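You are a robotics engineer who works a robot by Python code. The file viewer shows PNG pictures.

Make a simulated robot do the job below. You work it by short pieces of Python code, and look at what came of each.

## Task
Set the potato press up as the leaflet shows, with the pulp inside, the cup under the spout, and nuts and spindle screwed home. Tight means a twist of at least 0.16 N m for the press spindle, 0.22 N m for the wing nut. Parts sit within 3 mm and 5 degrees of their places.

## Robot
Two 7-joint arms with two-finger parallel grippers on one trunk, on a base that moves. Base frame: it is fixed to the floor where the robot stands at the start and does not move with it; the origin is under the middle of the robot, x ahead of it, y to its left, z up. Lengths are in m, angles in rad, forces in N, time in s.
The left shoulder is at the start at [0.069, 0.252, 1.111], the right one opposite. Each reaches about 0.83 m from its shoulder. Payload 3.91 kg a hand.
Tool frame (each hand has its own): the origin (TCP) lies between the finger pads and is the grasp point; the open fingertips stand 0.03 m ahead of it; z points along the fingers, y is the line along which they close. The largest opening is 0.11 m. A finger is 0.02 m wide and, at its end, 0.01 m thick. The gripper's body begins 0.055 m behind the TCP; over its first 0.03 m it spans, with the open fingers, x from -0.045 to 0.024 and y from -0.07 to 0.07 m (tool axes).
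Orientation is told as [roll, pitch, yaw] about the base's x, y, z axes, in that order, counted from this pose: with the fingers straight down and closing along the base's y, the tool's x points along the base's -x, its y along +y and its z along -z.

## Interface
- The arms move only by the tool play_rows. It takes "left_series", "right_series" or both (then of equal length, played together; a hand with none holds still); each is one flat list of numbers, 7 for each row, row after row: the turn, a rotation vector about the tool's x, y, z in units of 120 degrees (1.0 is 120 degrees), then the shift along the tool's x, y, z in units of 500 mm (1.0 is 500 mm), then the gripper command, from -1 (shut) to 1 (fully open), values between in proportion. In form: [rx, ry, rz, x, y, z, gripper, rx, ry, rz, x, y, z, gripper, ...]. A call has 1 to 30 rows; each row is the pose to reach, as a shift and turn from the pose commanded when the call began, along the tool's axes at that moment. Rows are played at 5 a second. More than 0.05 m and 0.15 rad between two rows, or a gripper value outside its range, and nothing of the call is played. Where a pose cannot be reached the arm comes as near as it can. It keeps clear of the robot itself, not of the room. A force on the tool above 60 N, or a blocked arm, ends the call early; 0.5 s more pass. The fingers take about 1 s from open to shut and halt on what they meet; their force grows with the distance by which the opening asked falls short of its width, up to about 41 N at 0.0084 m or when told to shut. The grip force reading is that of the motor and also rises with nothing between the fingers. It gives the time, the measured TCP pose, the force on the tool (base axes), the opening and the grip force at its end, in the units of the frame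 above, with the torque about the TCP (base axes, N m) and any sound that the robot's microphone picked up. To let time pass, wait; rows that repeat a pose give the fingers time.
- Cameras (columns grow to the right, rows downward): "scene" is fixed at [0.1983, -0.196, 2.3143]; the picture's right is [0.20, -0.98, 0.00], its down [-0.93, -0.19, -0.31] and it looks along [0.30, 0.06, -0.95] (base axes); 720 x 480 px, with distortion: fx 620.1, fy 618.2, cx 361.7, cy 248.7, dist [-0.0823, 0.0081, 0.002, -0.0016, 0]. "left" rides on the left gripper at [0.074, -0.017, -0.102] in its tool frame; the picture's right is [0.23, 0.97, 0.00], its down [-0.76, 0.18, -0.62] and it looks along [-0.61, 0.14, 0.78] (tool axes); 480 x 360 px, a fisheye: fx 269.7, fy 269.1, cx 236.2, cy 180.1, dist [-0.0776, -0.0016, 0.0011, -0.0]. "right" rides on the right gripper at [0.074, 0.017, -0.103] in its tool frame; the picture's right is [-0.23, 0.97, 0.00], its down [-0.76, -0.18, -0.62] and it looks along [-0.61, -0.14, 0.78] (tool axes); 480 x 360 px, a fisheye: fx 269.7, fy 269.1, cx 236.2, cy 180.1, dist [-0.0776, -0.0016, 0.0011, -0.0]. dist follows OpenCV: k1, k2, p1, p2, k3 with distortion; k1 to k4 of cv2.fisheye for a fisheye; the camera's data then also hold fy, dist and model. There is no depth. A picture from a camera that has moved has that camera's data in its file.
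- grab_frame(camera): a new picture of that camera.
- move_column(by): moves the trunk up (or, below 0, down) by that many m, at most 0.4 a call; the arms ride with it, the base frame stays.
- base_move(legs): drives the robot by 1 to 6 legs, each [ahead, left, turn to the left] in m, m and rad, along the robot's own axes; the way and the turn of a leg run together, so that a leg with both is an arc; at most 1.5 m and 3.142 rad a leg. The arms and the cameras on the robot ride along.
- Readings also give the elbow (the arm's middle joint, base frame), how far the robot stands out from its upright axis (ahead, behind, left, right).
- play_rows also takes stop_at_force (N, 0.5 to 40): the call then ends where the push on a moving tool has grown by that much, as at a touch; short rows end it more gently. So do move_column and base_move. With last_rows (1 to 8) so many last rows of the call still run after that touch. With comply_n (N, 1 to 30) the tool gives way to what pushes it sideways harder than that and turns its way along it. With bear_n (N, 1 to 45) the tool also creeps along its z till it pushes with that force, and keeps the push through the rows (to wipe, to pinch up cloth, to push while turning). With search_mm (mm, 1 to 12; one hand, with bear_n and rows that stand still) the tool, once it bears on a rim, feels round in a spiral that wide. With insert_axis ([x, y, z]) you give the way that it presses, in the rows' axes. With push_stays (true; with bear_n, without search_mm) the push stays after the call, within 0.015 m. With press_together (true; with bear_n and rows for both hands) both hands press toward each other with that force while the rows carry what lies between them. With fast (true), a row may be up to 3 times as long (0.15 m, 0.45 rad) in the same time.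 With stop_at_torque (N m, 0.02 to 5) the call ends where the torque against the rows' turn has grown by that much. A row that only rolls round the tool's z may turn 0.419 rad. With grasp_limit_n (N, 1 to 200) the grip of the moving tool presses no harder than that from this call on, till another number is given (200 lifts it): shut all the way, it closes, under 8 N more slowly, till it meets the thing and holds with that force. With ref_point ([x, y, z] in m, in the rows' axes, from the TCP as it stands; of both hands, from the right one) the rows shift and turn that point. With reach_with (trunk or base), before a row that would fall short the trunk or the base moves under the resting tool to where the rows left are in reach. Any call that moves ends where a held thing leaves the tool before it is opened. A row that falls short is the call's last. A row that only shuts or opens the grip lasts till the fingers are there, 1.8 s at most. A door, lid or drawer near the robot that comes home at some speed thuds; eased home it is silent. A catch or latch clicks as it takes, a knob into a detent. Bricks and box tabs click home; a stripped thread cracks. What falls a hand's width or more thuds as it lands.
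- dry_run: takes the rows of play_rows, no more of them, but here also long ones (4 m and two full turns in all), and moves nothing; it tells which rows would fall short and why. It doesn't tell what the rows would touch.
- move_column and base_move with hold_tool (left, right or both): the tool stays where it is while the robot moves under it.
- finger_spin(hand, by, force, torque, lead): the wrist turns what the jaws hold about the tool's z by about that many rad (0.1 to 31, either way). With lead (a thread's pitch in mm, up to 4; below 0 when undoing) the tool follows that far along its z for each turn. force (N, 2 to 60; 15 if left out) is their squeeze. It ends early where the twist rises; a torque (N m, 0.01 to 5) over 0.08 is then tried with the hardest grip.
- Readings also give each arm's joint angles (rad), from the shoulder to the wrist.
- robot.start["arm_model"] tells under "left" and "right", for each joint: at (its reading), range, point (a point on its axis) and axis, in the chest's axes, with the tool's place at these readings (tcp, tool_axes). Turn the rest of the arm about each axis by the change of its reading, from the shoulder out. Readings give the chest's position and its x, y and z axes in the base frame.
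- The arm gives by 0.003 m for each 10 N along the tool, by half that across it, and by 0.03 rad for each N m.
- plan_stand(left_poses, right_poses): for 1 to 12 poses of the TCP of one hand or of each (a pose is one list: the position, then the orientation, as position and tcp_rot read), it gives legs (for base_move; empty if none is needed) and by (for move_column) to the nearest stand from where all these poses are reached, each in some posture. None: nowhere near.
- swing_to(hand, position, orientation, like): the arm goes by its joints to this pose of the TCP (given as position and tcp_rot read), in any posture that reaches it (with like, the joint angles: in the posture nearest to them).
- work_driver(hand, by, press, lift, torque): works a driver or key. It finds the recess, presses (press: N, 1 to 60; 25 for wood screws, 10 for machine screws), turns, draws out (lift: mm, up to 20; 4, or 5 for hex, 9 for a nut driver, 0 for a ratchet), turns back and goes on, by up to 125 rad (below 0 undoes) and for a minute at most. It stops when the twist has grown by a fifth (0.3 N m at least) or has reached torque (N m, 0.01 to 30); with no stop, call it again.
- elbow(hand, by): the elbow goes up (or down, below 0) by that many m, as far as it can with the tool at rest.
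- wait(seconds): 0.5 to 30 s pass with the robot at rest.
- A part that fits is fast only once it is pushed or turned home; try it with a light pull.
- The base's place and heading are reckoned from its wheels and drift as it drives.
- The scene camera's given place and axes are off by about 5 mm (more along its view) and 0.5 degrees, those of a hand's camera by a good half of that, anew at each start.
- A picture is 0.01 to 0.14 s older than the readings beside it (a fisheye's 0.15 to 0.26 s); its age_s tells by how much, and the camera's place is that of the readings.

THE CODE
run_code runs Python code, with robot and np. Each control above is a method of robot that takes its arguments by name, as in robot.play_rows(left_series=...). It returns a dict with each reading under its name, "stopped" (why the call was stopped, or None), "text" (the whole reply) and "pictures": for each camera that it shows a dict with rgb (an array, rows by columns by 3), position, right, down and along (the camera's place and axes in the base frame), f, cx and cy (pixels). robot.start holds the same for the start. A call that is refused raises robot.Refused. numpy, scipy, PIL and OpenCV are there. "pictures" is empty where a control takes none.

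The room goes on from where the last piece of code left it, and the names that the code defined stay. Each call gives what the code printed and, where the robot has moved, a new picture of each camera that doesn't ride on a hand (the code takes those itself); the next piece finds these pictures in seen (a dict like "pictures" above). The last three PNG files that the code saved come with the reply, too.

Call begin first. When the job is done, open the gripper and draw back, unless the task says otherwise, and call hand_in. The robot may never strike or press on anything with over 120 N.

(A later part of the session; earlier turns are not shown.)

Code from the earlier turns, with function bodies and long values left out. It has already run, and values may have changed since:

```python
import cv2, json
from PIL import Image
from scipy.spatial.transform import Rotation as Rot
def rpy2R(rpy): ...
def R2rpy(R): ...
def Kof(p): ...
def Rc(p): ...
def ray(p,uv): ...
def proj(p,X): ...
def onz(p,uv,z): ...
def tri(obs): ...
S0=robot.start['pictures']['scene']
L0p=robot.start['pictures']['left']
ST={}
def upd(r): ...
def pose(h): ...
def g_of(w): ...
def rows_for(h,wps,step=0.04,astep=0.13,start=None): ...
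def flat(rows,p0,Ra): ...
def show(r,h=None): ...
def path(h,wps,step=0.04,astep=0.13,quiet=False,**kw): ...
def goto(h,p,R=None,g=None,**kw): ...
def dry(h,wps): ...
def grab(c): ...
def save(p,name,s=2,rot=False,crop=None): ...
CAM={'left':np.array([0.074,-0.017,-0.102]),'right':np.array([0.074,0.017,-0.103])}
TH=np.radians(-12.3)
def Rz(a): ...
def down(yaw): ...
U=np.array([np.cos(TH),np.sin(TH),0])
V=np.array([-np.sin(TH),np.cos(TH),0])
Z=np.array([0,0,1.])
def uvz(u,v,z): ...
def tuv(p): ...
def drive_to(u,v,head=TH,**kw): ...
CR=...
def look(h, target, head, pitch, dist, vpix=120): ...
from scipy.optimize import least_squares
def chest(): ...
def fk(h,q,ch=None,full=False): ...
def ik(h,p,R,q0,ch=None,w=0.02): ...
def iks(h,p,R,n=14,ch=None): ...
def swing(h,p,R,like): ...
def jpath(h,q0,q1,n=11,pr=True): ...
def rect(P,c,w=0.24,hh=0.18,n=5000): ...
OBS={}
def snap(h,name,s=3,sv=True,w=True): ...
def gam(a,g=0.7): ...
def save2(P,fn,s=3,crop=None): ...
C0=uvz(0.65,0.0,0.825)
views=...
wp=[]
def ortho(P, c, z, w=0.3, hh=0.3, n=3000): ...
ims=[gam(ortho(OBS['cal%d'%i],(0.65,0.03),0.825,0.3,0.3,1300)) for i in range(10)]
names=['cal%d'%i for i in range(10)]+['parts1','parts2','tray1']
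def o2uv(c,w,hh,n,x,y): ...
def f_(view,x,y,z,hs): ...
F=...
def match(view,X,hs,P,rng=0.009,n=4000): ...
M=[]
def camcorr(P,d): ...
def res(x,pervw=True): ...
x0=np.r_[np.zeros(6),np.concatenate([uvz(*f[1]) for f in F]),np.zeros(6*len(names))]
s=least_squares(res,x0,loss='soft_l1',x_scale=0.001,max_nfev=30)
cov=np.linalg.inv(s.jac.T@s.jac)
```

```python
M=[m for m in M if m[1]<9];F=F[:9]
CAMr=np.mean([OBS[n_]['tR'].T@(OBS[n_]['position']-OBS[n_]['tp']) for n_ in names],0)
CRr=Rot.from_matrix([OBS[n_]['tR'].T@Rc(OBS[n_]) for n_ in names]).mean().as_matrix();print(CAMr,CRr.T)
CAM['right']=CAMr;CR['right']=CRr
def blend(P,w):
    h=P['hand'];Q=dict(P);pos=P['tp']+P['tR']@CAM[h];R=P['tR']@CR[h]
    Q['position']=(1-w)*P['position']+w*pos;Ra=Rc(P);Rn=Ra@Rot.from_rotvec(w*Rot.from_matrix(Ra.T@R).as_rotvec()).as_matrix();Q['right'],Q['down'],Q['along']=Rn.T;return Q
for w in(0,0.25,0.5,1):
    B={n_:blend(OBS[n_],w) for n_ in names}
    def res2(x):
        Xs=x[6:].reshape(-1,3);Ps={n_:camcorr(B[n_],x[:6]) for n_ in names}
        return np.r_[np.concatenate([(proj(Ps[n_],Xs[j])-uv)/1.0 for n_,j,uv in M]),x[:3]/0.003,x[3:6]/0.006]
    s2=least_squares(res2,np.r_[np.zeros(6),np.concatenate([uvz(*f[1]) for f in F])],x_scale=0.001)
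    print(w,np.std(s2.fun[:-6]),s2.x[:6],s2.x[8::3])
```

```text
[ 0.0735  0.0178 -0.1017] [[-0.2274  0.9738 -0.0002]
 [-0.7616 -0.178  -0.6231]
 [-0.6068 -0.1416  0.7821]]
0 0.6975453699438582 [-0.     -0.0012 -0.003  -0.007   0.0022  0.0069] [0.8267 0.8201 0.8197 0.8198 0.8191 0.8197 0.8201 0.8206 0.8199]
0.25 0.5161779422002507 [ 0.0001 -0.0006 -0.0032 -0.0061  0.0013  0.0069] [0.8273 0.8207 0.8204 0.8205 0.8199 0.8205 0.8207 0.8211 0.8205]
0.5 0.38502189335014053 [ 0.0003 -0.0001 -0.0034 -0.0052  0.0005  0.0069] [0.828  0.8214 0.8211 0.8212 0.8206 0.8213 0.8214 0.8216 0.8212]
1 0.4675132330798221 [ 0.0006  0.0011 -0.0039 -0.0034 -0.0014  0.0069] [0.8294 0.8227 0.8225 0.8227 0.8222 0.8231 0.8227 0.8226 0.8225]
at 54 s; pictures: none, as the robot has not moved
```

```python
DC={'right':np.array([0.0003,0.0,-0.0034,-0.005,0.0003,0.0069]),'left':np.zeros(6)}
def cam(n_):
    P=OBS[n_] if isinstance(n_,str) else n_
    if P.get('done') or P['model']!='fisheye': return P
    Q=camcorr(blend(P,0.55),DC[P['hand']]);Q['done']=True;return Q
from scipy.ndimage import map_coordinates,gaussian_filter
from scipy.optimize import minimize
def circ(c,r,n=72,a0=0,a1=360):
    a=np.radians(np.linspace(a0,a1,n,endpoint=(a1-a0)<360));return uvz(*c)+r*(np.cos(a)[:,None]*U+np.sin(a)[:,None]*V)
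def overlay(P,curves,fn=None,s=4,crop=None,g=0.7):
    P=cam(P)
    if crop is None:
        al=np.vstack([proj(P,c).reshape(-1,2) for c in curves]);lo=np.maximum(al.min(0)-25,0).astype(int);hi=np.minimum(al.max(0)+25,P['rgb'].shape[1::-1]).astype(int);crop=(lo[0],lo[1],hi[0],hi[1])
    im=cv2.resize(gam(P['rgb'],g)[crop[1]:crop[3],crop[0]:crop[2]],None,fx=s,fy=s,interpolation=cv2.INTER_CUBIC)
    cols=[(255,0,0),(0,255,255),(255,0,255),(0,255,0),(0,80,255),(255,255,0)]
    for i,c in enumerate(curves):
        for x,y in (proj(P,c).reshape(-1,2)-crop[:2]+0.5)*s-0.5:
            if abs(x)<1e4 and abs(y)<1e4: cv2.circle(im,(int(round(x)),int(round(y))),1,cols[i%6],-1)
    if fn: Image.fromarray(im).save(fn)
    return im
def tile(ims,fn,cols=3):
    H=max(i.shape[0] for i in ims);W=max(i.shape[1] for i in ims);rows=(len(ims)+cols-1)//cols
    o=np.zeros((H*rows,W*min(cols,len(ims)),3),np.uint8)
    for k,i in enumerate(ims): o[k//cols*H:k//cols*H+i.shape[0],k%cols*W:k%cols*W+i.shape[1]]=i
    Image.fromarray(o).save(fn)
def px3(x,y,s=3,ox=0,oy=0): return np.array([(x+0.5)/s-0.5+ox,(y+0.5)/s-0.5+oy])
def T3(*a,s=3):
    X,e=tri([(cam(n_),px3(x,y,s)) for n_,x,y in a]);return tuv(X),e
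TRAY=uvz(0.85,-0.095,0.84)
for i,(hd,pit,dist,vp) in enumerate([(0.9,60,0.23,120),(-0.9,60,0.23,120)]):
    p,R=look('right',TRAY,TH+hd,np.radians(pit),dist,vp);print(tuv(p))
    goto('right',p+(0.03*Z if i==0 else 0),R,quiet=True)
    if i==0: goto('right',p,R,quiet=True)
    snap('right','tray%d'%(i+2))
p,R=look('right',TRAY,TH,np.radians(78),0.22,80);print(tuv(p));goto('right',p,R);snap('right','tray4');
```

```text
[ 0.8306 -0.1205  0.9434]
[ 0.8295 -0.0703  0.9434]
[ 0.8703 -0.0957  0.947 ]
right p [0.8302, -0.2794, 0.9467] rot [0.028, 0.085, 0.012] F [0.4, -0.5, -0.5] T [-0.01, 0.0, -0.01] op 0.1102 gf 0.1 q [2.189, 0.044, -1.635, 0.326, 1.689, -1.712, 0.066]
  t 63.1 stopped None ["right joints allow a turn about the tool's z of: [2.967, -2.967]"]
at 64 s; pictures: scene, tray2.png, tray3.png, tray4.png
```

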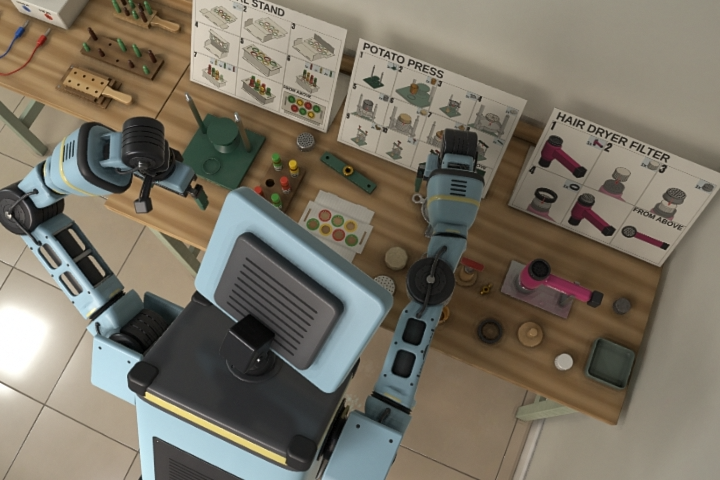

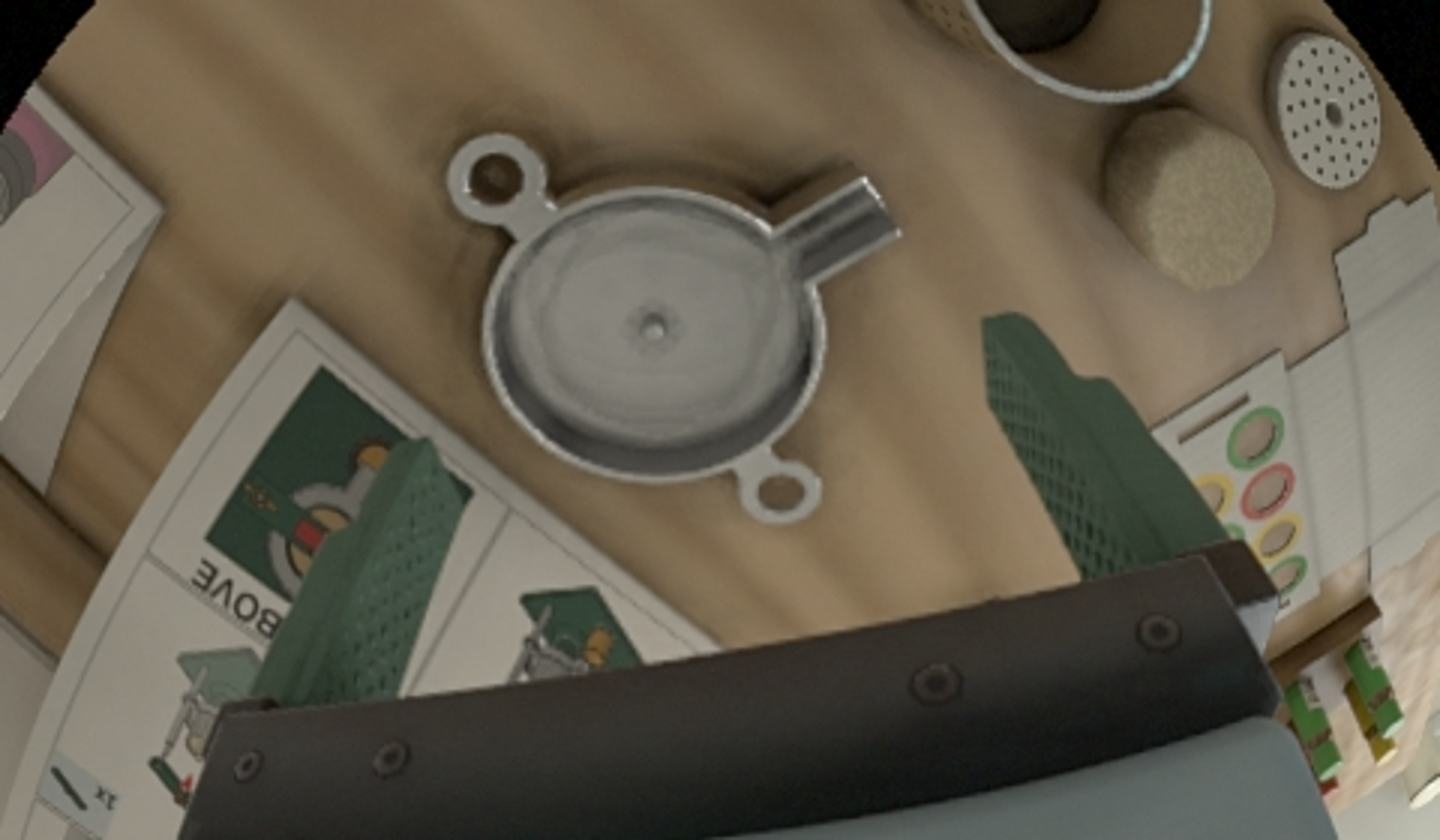

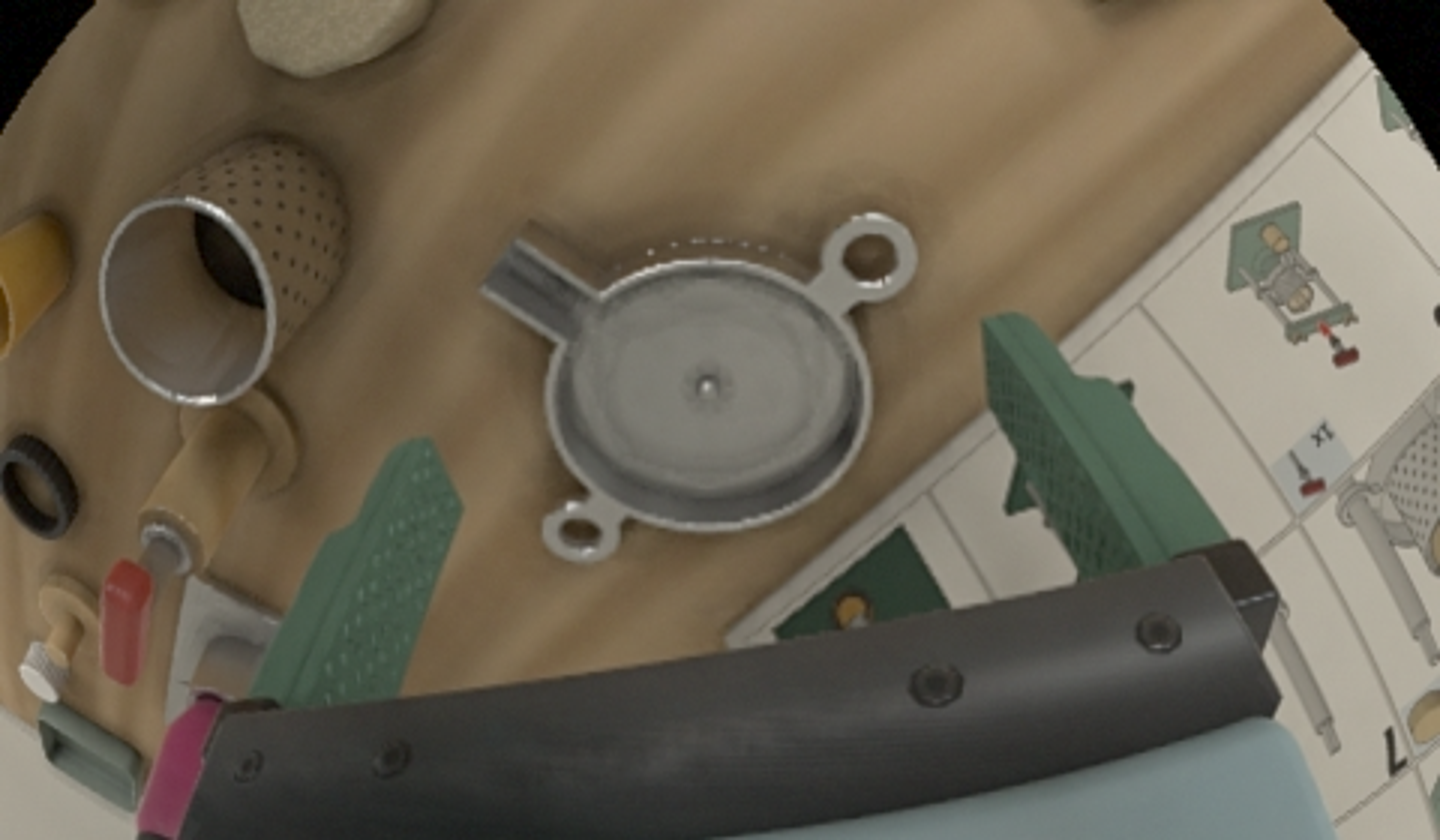

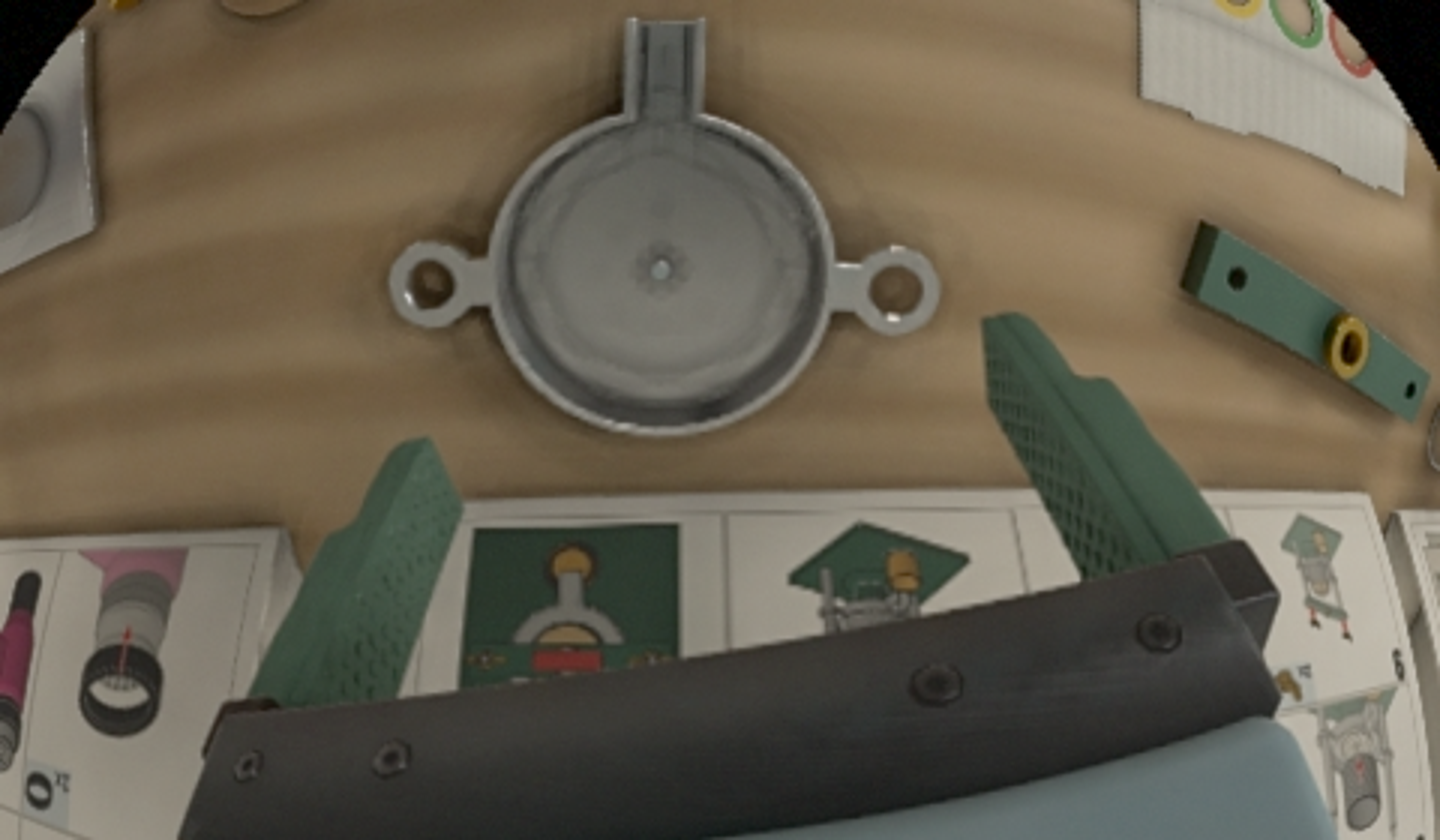

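```python
eR=T3(('tray1',501,410),('tray2',497,179),('tray3',581,531),('tray4',431,284));print('earR',eR)
eL=T3(('tray1',880,410),('tray2',780,490),('tray3',870,255),('tray4',896,289));print('earL',eL)
print('pin',T3(('tray1',689,395),('tray2',652,329),('tray3',707,388),('tray4',660,270)))
print('spoutR',T3(('tray1',655,196),('tray2',866,178),('tray3',483,289),('tray4',627,19)))
print('spoutL',T3(('tray1',721,196),('tray2',901,234),('tray3',519,239),('tray4',705,19)))
def fitc(obs,x0,s=3,fix={}):
    # obs: {view:[(x,y),...]} points on a horizontal circle
    def full(x):
        x=np.array(x)
        for k,v in fix.items(): x[k]=v
        return x
    def f(x):
        x=full(x);r=[]
        for n_,pts in obs.items():
            X=np.array([tuv(onz(cam(n_),px3(*q,s),x[2])) for q in pts]);r+=list(np.hypot(X[:,0]-x[0],X[:,1]-x[1])-x[3])
        return np.array(r)
    o=least_squares(f,x0,x_scale=0.001);return full(o.x),np.abs(o.fun).max().round(4)
print('tray rim',fitc({'tray4':[(490,270),(833,275),(660,437),(560,141),(770,145),(540,390),(790,385)],'tray2':[(483,335),(650,186),(826,335),(660,485),(540,440)],'tray3':[(546,400),(710,259),(873,400),(710,531),(820,492)]},[0.85,-0.09,0.84,0.05]))
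print('basket rim',fitc({'tray3':[(101,290),(277,320),(175,197),(200,407)],'parts1':[(621,515),(525,427),(535,590),(455,563)],'tray2':[(1110,103),(1213,10),(985,35)],'tray1':[(510,96),(402,10),(640,22)]},[0.69,-0.14,0.89,0.035]))
print('cup rim',fitc({'parts1':[(245,235),(305,304),(368,235),(305,168)],'parts2':[(829,150),(964,155),(895,91),(897,216)]},[0.6,-0.19,0.87,0.02]))
print('pulp top',fitc({'parts1':[(706,410),(865,415),(785,491),(785,345)],'tray2':[(1275,220),(1205,290),(1137,200),(1200,140)],'parts2':[(1224,365),(1172,424),(1128,365)]},[0.69,-0.05,0.85,0.028]))
print('disc top',fitc({'parts1':[(693,188),(876,188),(785,103),(785,272)],'parts2':[(1143,200),(1241,205),(1190,143),(1192,263)],'tray2':[(1280,100),(1381,125),(1322,33),(1338,188)]},[0.61,-0.05,0.83,0.03]))
print('bar hole',T3(('tray1',1177,374),('tray4',1237,277)),T3(('tray1',1349,444),('tray4',1410,389),('parts2',1361,607)),T3(('tray1',1285,421),('tray4',1351,347),('parts2',1326,604)))
```

```text
earR (array([ 0.8584, -0.1757,  0.8358]), [[-0.0, 0.2], [-0.6, -0.1], [-0.5, 0.1], [0.9, -0.3]])
earL (array([ 0.8646, -0.0397,  0.8352]), [[-0.7, -0.1], [-0.0, -0.1], [-0.2, 0.0], [1.1, 0.3]])
pin (array([ 0.8617, -0.1082,  0.8256]), [[-0.4, -0.2], [-0.2, -0.1], [0.1, 0.4], [1.0, -0.2]])
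spoutR (array([ 0.7835, -0.1144,  0.8366]), [[0.2, 0.7], [-1.6, -0.3], [-1.6, -0.2], [1.6, -0.4]])
spoutL (array([ 0.7844, -0.0943,  0.8368]), [[-0.4, 0.6], [-0.6, -0.0], [-0.7, -0.5], [0.9, -0.3]])
tray rim (array([ 0.8614, -0.108 ,  0.8377,  0.0498]), np.float64(0.0017))
basket rim (array([ 0.7073, -0.1435,  0.8746,  0.0335]), np.float64(0.0017))
cup rim (array([ 0.6035, -0.2043,  0.8624,  0.0237]), np.float64(0.0006))
pulp top (array([ 0.6934, -0.054 ,  0.8437,  0.0281]), np.float64(0.0047))
disc top (array([ 0.6131, -0.0536,  0.8282,  0.0298]), np.float64(0.0007))
bar hole (array([0.8471, 0.0887, 0.8315]), [[-0.4, -0.3], [0.5, 0.3]]) (array([0.8763, 0.2214, 0.8324]), [[-0.3, -0.1], [0.3, 0.2], [0.0, -0.1]]) (array([0.8623, 0.1581, 0.8379]), [[0.1, -0.3], [0.6, 0.3], [-0.4, 0.0]])
at 64 s; pictures: none, as the robot has not moved
```

```python
print('foot',tuv(onz(L0p,(320,96),0.03)),tuv(onz(L0p,(398,184),0.03)))
p,R=pose('right')
path('right',[(p+0.06*Z-0.06*U,down(TH)),(uvz(0.55,-0.25,1.08),down(TH))])
C1=uvz(0.63,0.06,0.825)
views=[(-0.3,60,0.30,140),(-0.9,60,0.26,130),(-1.7,65,0.26,110),(-2.4,65,0.28,110),(-0.5,75,0.24,110),(0.6,55,0.28,150),(1.3,62,0.28,120),(0.0,80,0.24,120)]
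wp=[]
for hd,pit,dist,vp in views:
    p,R=look('left',C1,TH+hd,np.radians(pit),dist,vp);wp.append((p,R));print(tuv(p),R2rpy(R))
dry('left',[(uvz(0.55,0.1,1.1),down(TH))]+wp[:4])
dry('left',[(uvz(0.55,0.1,1.1),down(TH))]+wp[4:])
```

```text
foot [0.5627 0.6329 0.03  ] [0.7655 1.5048 0.03  ]
right p [0.4858, -0.364, 1.0815] rot [0.002, -0.002, -0.214] F [0.2, -0.7, 0.1] T [-0.01, 0.03, -0.03] op 0.1102 gf 0.0 q [2.615, 1.229, -1.513, 2.138, 2.021, -1.916, 1.0]
  t 66.4 stopped None ["right joints allow a turn about the tool's z of: [1.92, -4.014]"]
[0.5594 0.0834 0.9824] [ 0.0004  0.0011 -0.7461]
[0.5997 0.1005 0.9507] [ 0.0089 -0.0351 -1.3462]
[0.6355 0.0913 0.9601] [ 0.006  -0.0225 -2.1461]
[0.6606 0.0861 0.9782] [ 0.006  -0.0225 -2.8461]
[0.6284 0.0625 0.9443] [-0.0343  0.1473 -0.9486]
[0.5632 0.0161 0.9559] [ 0.0119 -0.0477  0.1537]
[0.6147 0.0105 0.9729] [ 0.0095 -0.0373  0.8538]
[0.6334 0.0615 0.9423] [-0.0641  0.2683 -0.4548]
left hand would fall short: row 4, 5 (row 4: joint 7 at its end (1 is at the shoulder); short by 0.025 m and 0.524 rad; another posture of the arm reaches the last pose; with reach_with the robot looks for a place from which the rows are in reach)
every row is in reach
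at 66 s; pictures: scene
```

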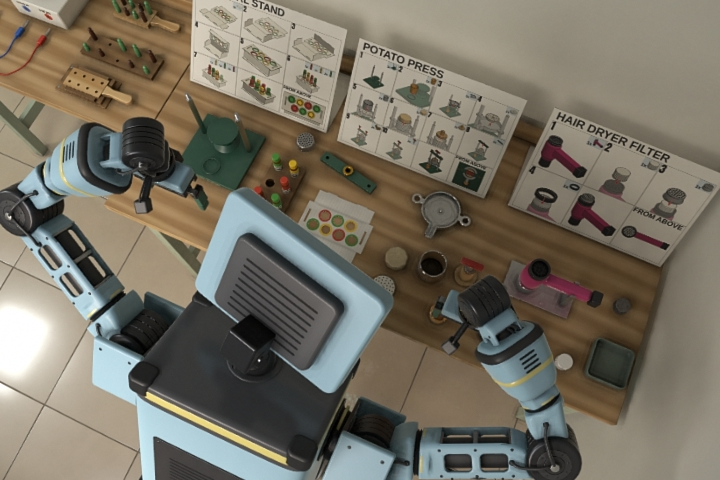

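```python
views=[(-0.3,60,0.30,140),(-0.8,60,0.26,130),(-0.4,75,0.24,110),(0.6,55,0.28,150),(1.3,62,0.28,120),(2.0,65,0.27,110),(2.7,65,0.28,110),(1.0,70,0.25,110),(0.0,80,0.24,120)]
wp=[look('left',C1,TH+hd,np.radians(pit),dist,vp) for hd,pit,dist,vp in views]
r=dry('left',[(uvz(0.55,0.1,1.1),down(TH))]+wp)
if 'every row' in r['text']:
    goto('left',uvz(0.55,0.1,1.1),down(TH))
    for i,(p,R) in enumerate(wp):
        r=goto('left',p,R,quiet=True);snap('left','lcal%d'%i,sv=False)
    goto('left',uvz(0.55,0.2,1.1),down(TH))
    lnames=['lcal%d'%i for i in range(len(wp))]
    CAM['left']=np.mean([OBS[n_]['tR'].T@(OBS[n_]['position']-OBS[n_]['tp']) for n_ in lnames],0)
    CR['left']=Rot.from_matrix([OBS[n_]['tR'].T@Rc(OBS[n_]) for n_ in lnames]).mean().as_matrix();print(CAM['left'],CR['left'].T)
    ML=[]
    for j,(view,X,hs) in enumerate(F):
        row=[]
        for nme in lnames:
            s,uv=match(view,X,hs,OBS[nme],0.012);row.append(round(s,2))
            if s>0.86 and 5<uv[0]<475 and 5<uv[1]<250: ML.append((nme,j,uv))
        print(j,row)
    B={n_:blend(OBS[n_],0.55) for n_ in names+lnames}
    def res3(x):
        Xs=x[12:].reshape(-1,3);Ps={n_:camcorr(B[n_],x[:6] if n_ in names else x[6:12]) for n_ in B}
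        return np.r_[np.concatenate([(proj(Ps[n_],Xs[j])-uv)/0.8 for n_,j,uv in M+ML]),x[:3]/0.003,x[3:6]/0.006,x[6:9]/0.003,x[9:12]/0.006]
    s3=least_squares(res3,np.r_[np.zeros(12),np.concatenate([uvz(*f[1]) for f in F])],x_scale=0.001,loss='soft_l1')
    print(np.std(s3.fun[:-12])*0.8,s3.x[:6],s3.x[6:12],s3.x[14::3])
```

```text
every row is in reach
left p [0.5588, -0.0179, 1.0994] rot [0.003, 0.0, -0.215] F [-0.3, 0.7, 0.2] T [0.0, -0.02, 0.0] op 0.1099 gf 0.0 q [2.658, 0.314, -1.531, 1.871, -1.005, 1.614, -1.567]
  t 68.5 stopped None ["left joints allow a turn about the tool's z of: [1.571, -1.745]"]
left p [0.5786, 0.08, 1.1001] rot [-0.001, -0.003, -0.215] F [-0.4, -0.9, 0.9] T [0.03, -0.01, 0.02] op 0.1099 gf 0.1 q [2.634, 0.625, -1.501, 2.056, -1.012, 1.693, -1.665]
  t 90.5 stopped None ["left joints allow a turn about the tool's z of: [1.396, -4.712]"]
[ 0.0735 -0.0165 -0.1022] [[ 0.2275  0.9738 -0.0002]
 [-0.7618  0.1779 -0.623 ]
 [-0.6066  0.1419  0.7823]]
0 [0.7, 0.87, 0.2, 0.92, 0.71, 0.85, 0.9, 0.41, 0.53]
1 [0.94, 0.92, 0.93, 0.93, 0.96, 0.94, 0.93, 0.94, 0.93]
2 [0.94, 0.92, 0.93, 0.94, 0.96, 0.94, 0.92, 0.94, 0.93]
3 [0.91, 0.55, 0.38, 0.9, 0.94, 0.38, 0.91, 0.92, 0.89]
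4 [0.43, 0.85, 0.62, 0.42, 0.94, 0.43, 0.9, 0.58, 0.6]
5 [0.94, 0.38, 0.95, 0.93, 0.96, 0.61, 0.97, 0.95, 0.94]
6 [0.97, 0.97, 0.9, 0.98, 0.98, 0.97, 0.96, 0.98, 0.97]
7 [0.95, 0.42, 0.52, 0.45, 0.56, 0.97, 0.94, 0.05, 0.97]
8 [0.98, 0.97, 0.98, 0.98, 0.98, 0.98, 0.97, 0.98, 0.98]
0.35350314416653306 [ 0.0004 -0.0001 -0.0039 -0.0056 -0.0003  0.0074] [-0.0002 -0.0028  0.002  -0.004  -0.0002 -0.0015] [0.8282 0.8214 0.8212 0.8213 0.8208 0.8216 0.8214 0.8214 0.8214]
at 90 s; pictures: scene
```

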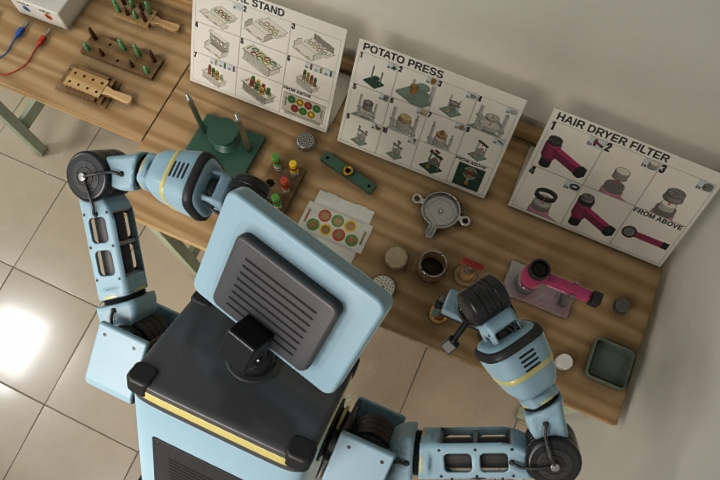

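```python
DC['right']=s3.x[:6].copy();DC['left']=s3.x[6:12].copy()
PR=uvz(0.80,0.50,0.90)
p,R=look('left',PR,TH,np.radians(50),0.36,140);print(tuv(p),R2rpy(R))
goto('left',p,R);snap('left','pr1')
P=cam('pr1')
```

```text
[0.6605 0.4994 1.0882] [ 0.0398 -0.1697 -0.4476]
left p [0.7526, 0.3464, 1.0896] rot [0.041, -0.172, -0.452] F [0.0, -0.1, -0.1] T [0.03, -0.01, 0.03] op 0.1099 gf 0.0 q [2.576, 1.204, -1.573, 1.749, -1.417, 1.817, -2.815]
  t 92.7 stopped None ["left joints allow a turn about the tool's z of: [0.175, -5.76]"]
at 93 s; pictures: scene, pr1.png
```

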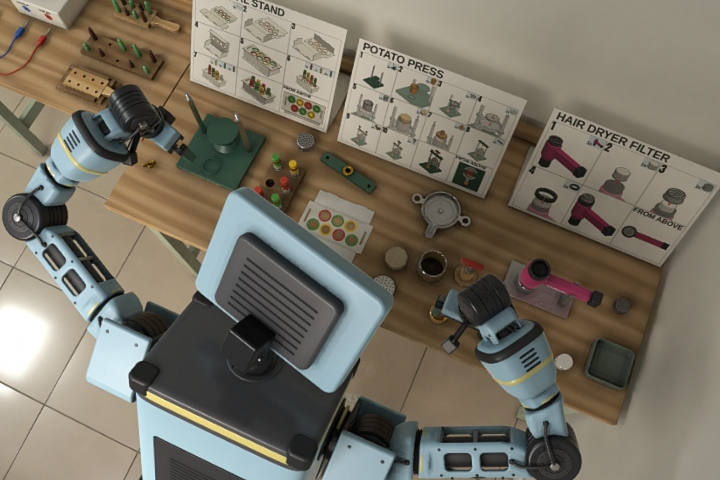

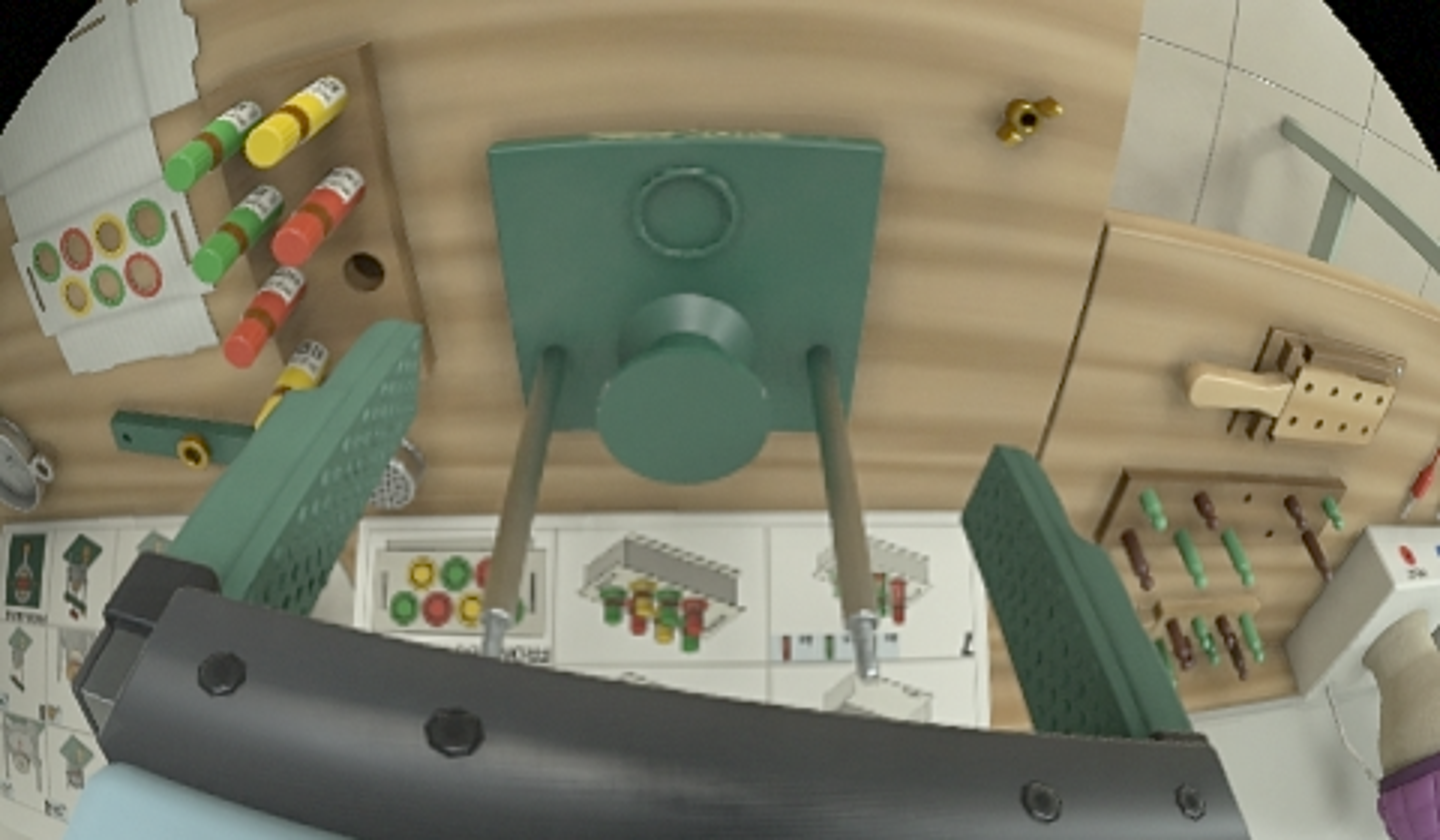

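```python
X,e=tri([(cam('pr1'),px3(869,676)),(S0,px3(561,285))]);print(tuv(X),e)
zt=X[2]
PT=uvz(0.815,0.50,0.95)
for i,(hd,pit,dist,vp) in enumerate([(0.0,55,0.30,110),(0.9,50,0.30,120),(1.5,60,0.30,120)]):
    p,R=look('left',PT,TH+hd,np.radians(pit),dist,vp);print(tuv(p),R2rpy(R))
    dry('left',[(p,R)])
```

```text
[0.8007 0.5538 1.0336] [[1.5, 0.8], [0.6, 0.5]]
[0.7369 0.4994 1.1104] [ 0.0455 -0.1933 -0.4486]
every row is in reach
[0.7566 0.4254 1.0993] [ 0.0575 -0.2421  0.4488]
every row is in reach
[0.8109 0.4328 1.1134] [ 0.0167 -0.0722  1.0552]
every row is in reach
at 93 s; pictures: scene
```

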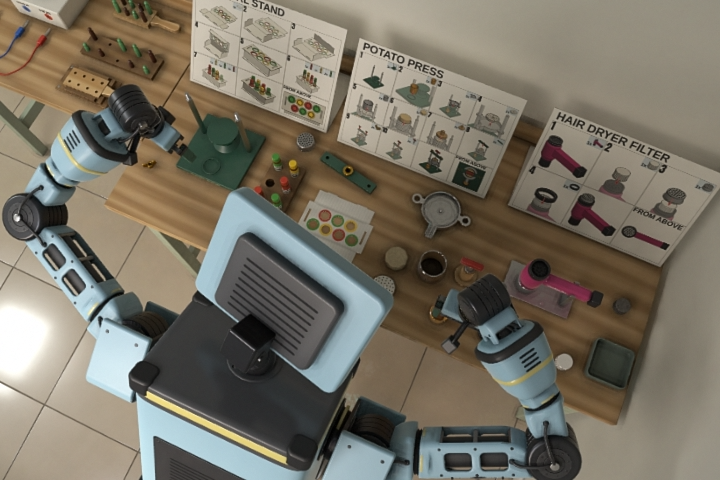

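```python
PT=uvz(0.805,0.488,0.955)
for i,(hd,pit,dist,vp) in enumerate([(0.0,55,0.30,110),(0.8,50,0.31,120),(1.9,60,0.30,110)]):
    p,R=look('left',PT,TH+hd,np.radians(pit),dist,vp);print(tuv(p),R2rpy(R))
    goto('left',p,R,quiet=True);snap('left','pr%d'%(i+2))
```

```text
[0.7269 0.4874 1.1154] [ 0.0455 -0.1933 -0.4486]
[0.735  0.415  1.1119] [ 0.0575 -0.2421  0.3488]
[0.8262 0.4278 1.1216] [ 0.0252 -0.1084  1.4544]
at 99 s; pictures: scene, pr2.png, pr3.png, pr4.png
```

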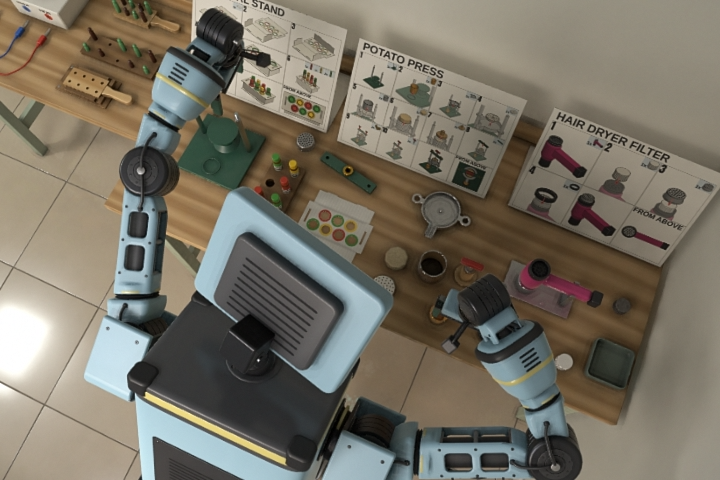

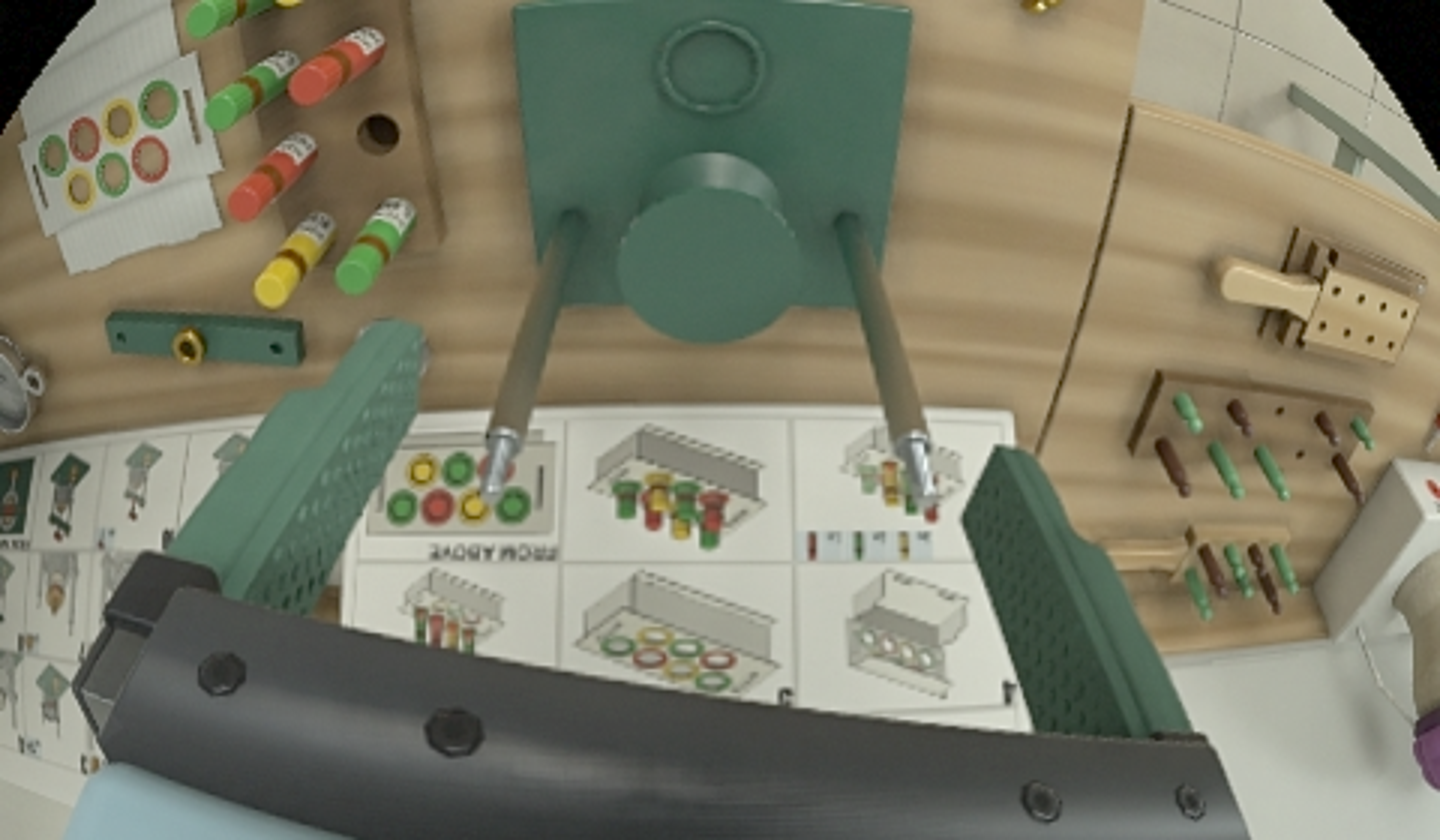

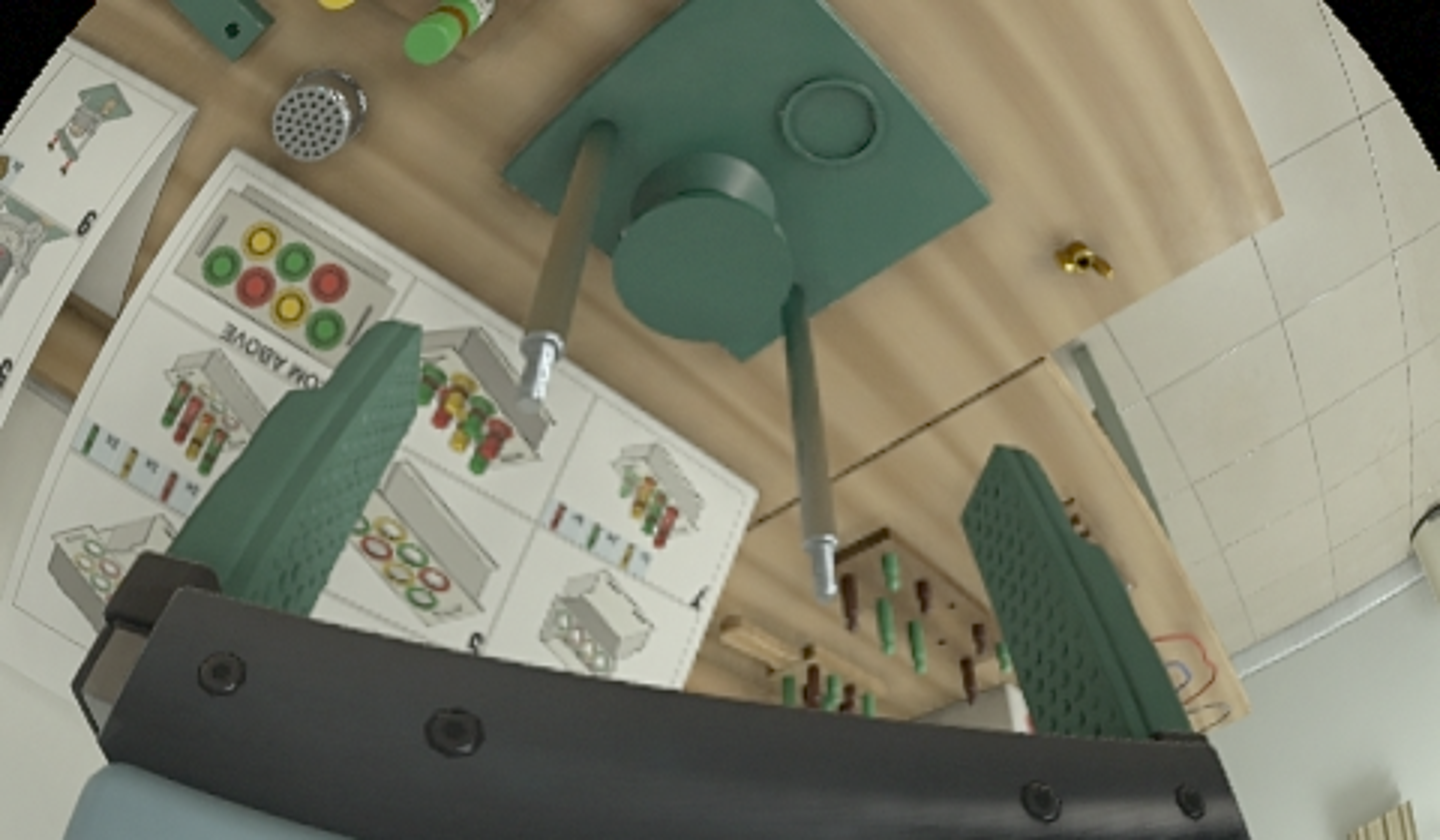

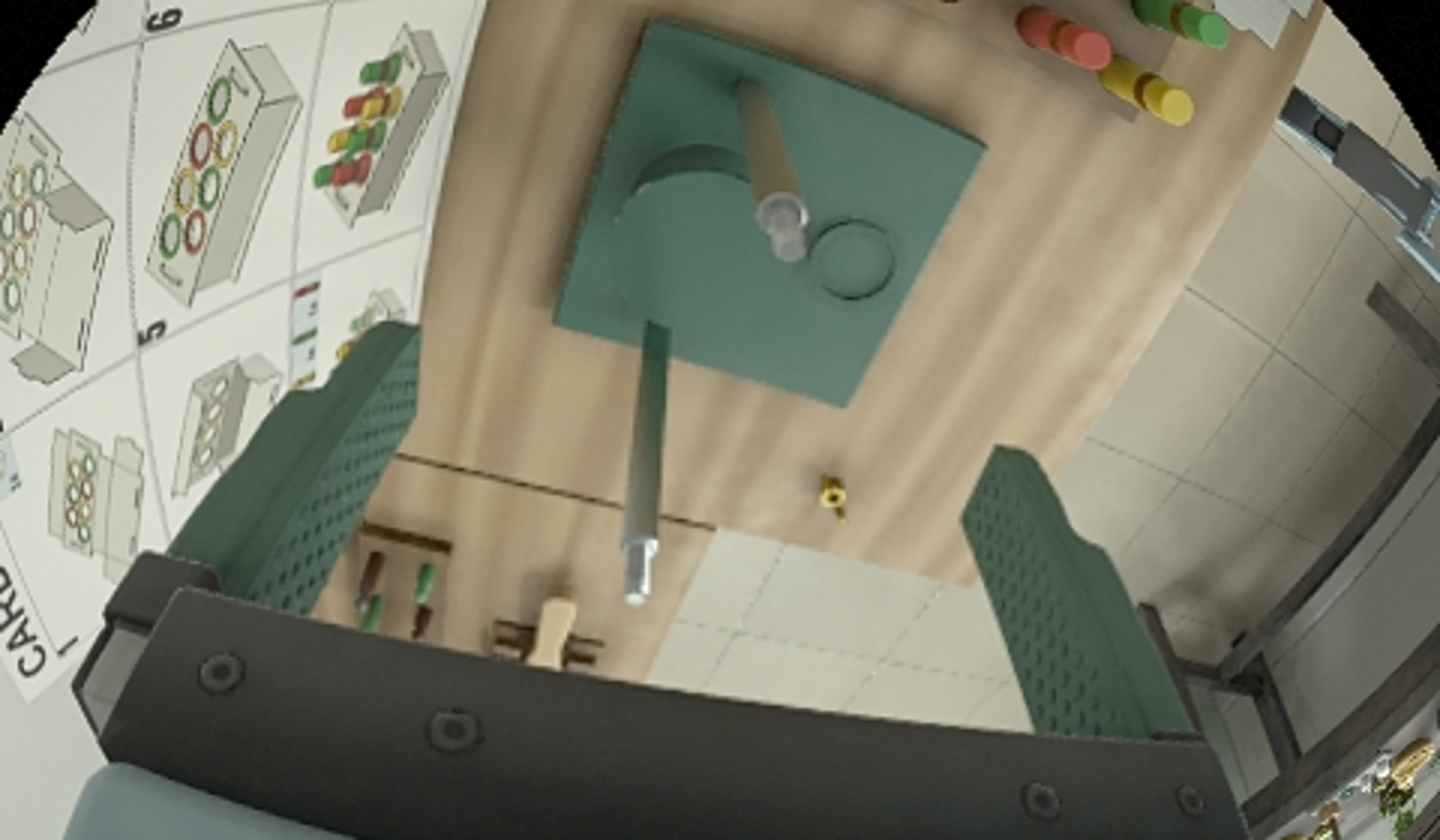

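```python
print('tipR',T3(('pr2',490,494),('pr3',531,403),('pr4',791,248)))
print('tipL',T3(('pr1',870,675),('pr2',927,503),('pr3',827,592),('pr4',635,597)))
print('shR',T3(('pr1',499,620),('pr2',505,442),('pr3',544,349),('pr4',782,215)))
print('shL',T3(('pr1',861,621),('pr2',912,445),('pr3',821,545),('pr4',641,545)))
print('FR',T3(('pr1',489,153),('pr2',513,12),('pr4',987,148)))
print('FL',T3(('pr1',885,153),('pr2',912,14),('pr3',990,202),('pr4',846,407)))
print('BR',T3(('pr3',504,178),('pr4',653,23)))
print('BL',T3(('pr3',744,362),('pr4',553,324)))
print('ring',T3(('pr1',686,213),('pr2',712,67),('pr3',832,121),('pr4',851,259)))
print('ringfit',fitc({'pr1':[(634,213),(739,213),(686,169),(686,256)],'pr2':[(660,67),(765,67),(712,21),(712,112)],'pr3':[(782,121),(883,121),(832,78),(832,163)]},[0.72,0.49,0.83,0.025]))
print('ped',fitc({'pr1':[(597,412),(770,412),(683,483)],'pr2':[(618,265),(802,265),(709,342),(709,188)],'pr3':[(613,265),(700,341),(700,195)],'pr4':[(615,220),(700,171)]},[0.8,0.49,0.88,0.04]))
print('nutL',T3(('pr1',1028,121),('pr3',1084,262),('pr4',833,496)))
print('bar',T3(('pr2',121,338),('tray4',1237,277),('tray1',1177,374)),T3(('pr2',276,349),('pr3',232,30),('tray4',1410,389)))
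print(ST['chest position'],ST['chest axes'])
```

```text
tipR (array([0.809 , 0.4185, 1.0276]), [[0.1, -0.0], [-0.6, -0.5], [-0.1, 0.7]])
tipL (array([0.8105, 0.5549, 1.0273]), [[-0.0, 0.8], [0.4, -1.8], [-0.3, 1.2], [0.2, -0.8]])
shR (array([0.8093, 0.4191, 1.0033]), [[-0.4, 0.1], [0.3, -0.2], [-0.1, -0.3], [-0.4, 0.5]])
shL (array([0.8101, 0.5541, 1.0037]), [[-0.1, 0.6], [0.4, 0.0], [0.0, -0.6], [0.0, -0.1]])
FR (array([0.6925, 0.3998, 0.8373]), [[-0.5, 0.9], [0.4, -1.1], [-0.3, -0.1]])
FL (array([0.6939, 0.5752, 0.8372]), [[-0.7, -0.1], [-0.1, -0.6], [0.2, 0.5], [-0.5, 0.1]])
BR (array([0.8627, 0.3995, 0.8363]), [[-0.2, -0.1], [-0.1, 0.2]])
BL (array([0.8646, 0.5754, 0.8347]), [[-0.0, -0.1], [-0.0, 0.1]])
ring (array([0.7292, 0.4876, 0.8361]), [[-0.3, 0.1], [0.5, -0.1], [-0.4, -0.3], [0.0, 0.3]])
ringfit (array([0.7285, 0.4878, 0.8381, 0.0235]), np.float64(0.0008))
ped (array([0.8098, 0.4865, 0.8915, 0.0399]), np.float64(0.0005))
nutL (array([0.669 , 0.6437, 0.833 ]), [[0.2, -0.2], [-0.3, 0.2], [0.2, -0.0]])
bar (array([0.8469, 0.0874, 0.8338]), [[-0.1, -0.5], [0.6, 0.6], [-0.4, 0.4]]) (array([0.877 , 0.2202, 0.8335]), [[0.2, -0.6], [-0.3, -0.2], [0.2, 0.7]])
[0.2451, 0.0265, 1.0993] [[0.8429, -0.1793, -0.5073], [0.208, 0.9781, 0.0], [0.4962, -0.1055, 0.8618]]
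at 99 s; pictures: none, as the robot has not moved
```

```python
p,R=pose('left')
path('left',[(uvz(0.65,0.42,1.13),down(TH+0.5)),(uvz(0.58,0.33,1.06),down(TH))])
p,R=look('right',uvz(0.58,0.33,1.16),TH+np.pi/2,np.radians(15),0.33,130);print(tuv(p),R2rpy(R))
dry('right',[(uvz(0.58,-0.1,1.15),down(TH+1.0)),(p,R)])
```

```text
left p [0.6356, 0.2003, 1.0595] rot [0.004, -0.003, -0.215] F [-1.3, 0.1, -0.1] T [0.02, -0.03, -0.01] op 0.1099 gf 0.0 q [2.527, 0.993, -1.52, 2.114, -1.164, 1.791, -1.976]
  t 102.7 stopped None ["left joints allow a turn about the tool's z of: [1.047, -5.061]"]
[0.5807 0.1372 1.2316] [-0.2402 -0.7943  1.6866]
every row is in reach
at 103 s; pictures: scene
```

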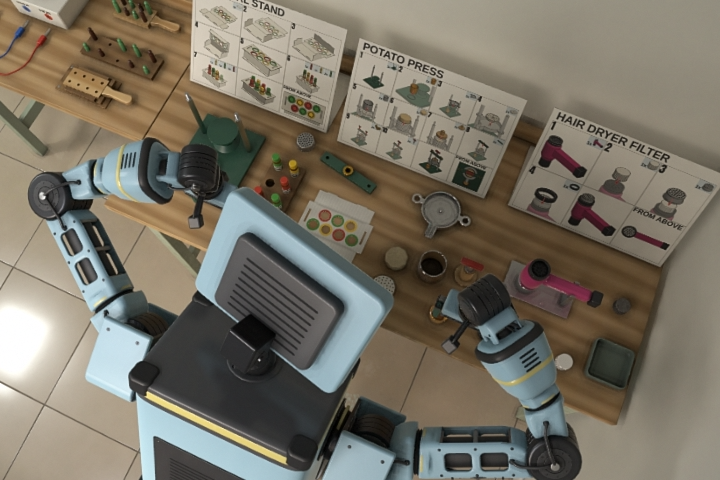

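```python
path('right',[(uvz(0.58,-0.1,1.15),down(TH+1.0)),(p,R)])
def toolview(P,h,ax,fn):
    P=cam(P);tp,tR=pose(h);n=3000
    a=np.arange(-0.15,0.15,1/n);zz=np.arange(-0.25,0.05,1/n)
    X=tp+a[None,:,None]*tR[:,ax]+zz[:,None,None]*tR[:,2]
    uv=proj(P,X.reshape(-1,3)).reshape(len(zz),len(a),2).astype(np.float32)
    im=gam(cv2.remap(P['rgb'],uv[...,0],uv[...,1],cv2.INTER_CUBIC)).copy()
    for g in np.arange(-0.14,0.15,0.02):
        x=int((g+0.15)*n);cv2.line(im,(x,0),(x,900),(255,255,0),1);cv2.putText(im,'%d'%round(g*1000),(x+2,15),0,0.45,(255,0,0),1)
    for g in np.arange(-0.24,0.05,0.02):
        y=int((g+0.25)*n);cv2.line(im,(0,y),(900,y),(255,255,0),1);cv2.putText(im,'%d'%round(g*1000),(2,y-2),0,0.45,(255,0,0),1)
    Image.fromarray(im).save(fn)
snap('right','h1',sv=False);toolview('h1','left',0,'a.png')
goto('left',uvz(0.58,0.33,1.06),down(TH+np.pi/2))
snap('right','h2',sv=False);toolview('h2','left',1,'b.png')
```

```text
right p [0.5942, 0.0128, 1.2333] rot [-0.238, -0.79, 1.682] F [-0.1, 0.3, 1.2] T [-0.01, 0.02, 0.0] op 0.1102 gf 0.1 q [2.393, 0.342, -1.052, 1.735, 1.984, -1.283, -0.209]
  t 106.5 stopped None ["right joints allow a turn about the tool's z of: [3.665, -2.793]"]
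left p [0.6372, 0.1989, 1.0608] rot [0.002, 0.003, 1.36] F [0.2, 1.3, -0.6] T [0.03, -0.01, 0.01] op 0.1099 gf 0.1 q [2.653, 0.988, -1.686, 2.11, -1.133, 1.709, -0.438]
  t 109.9 stopped None ["left joints allow a turn about the tool's z of: [2.618, -3.491]"]
at 110 s; pictures: scene, a.png, b.png
```

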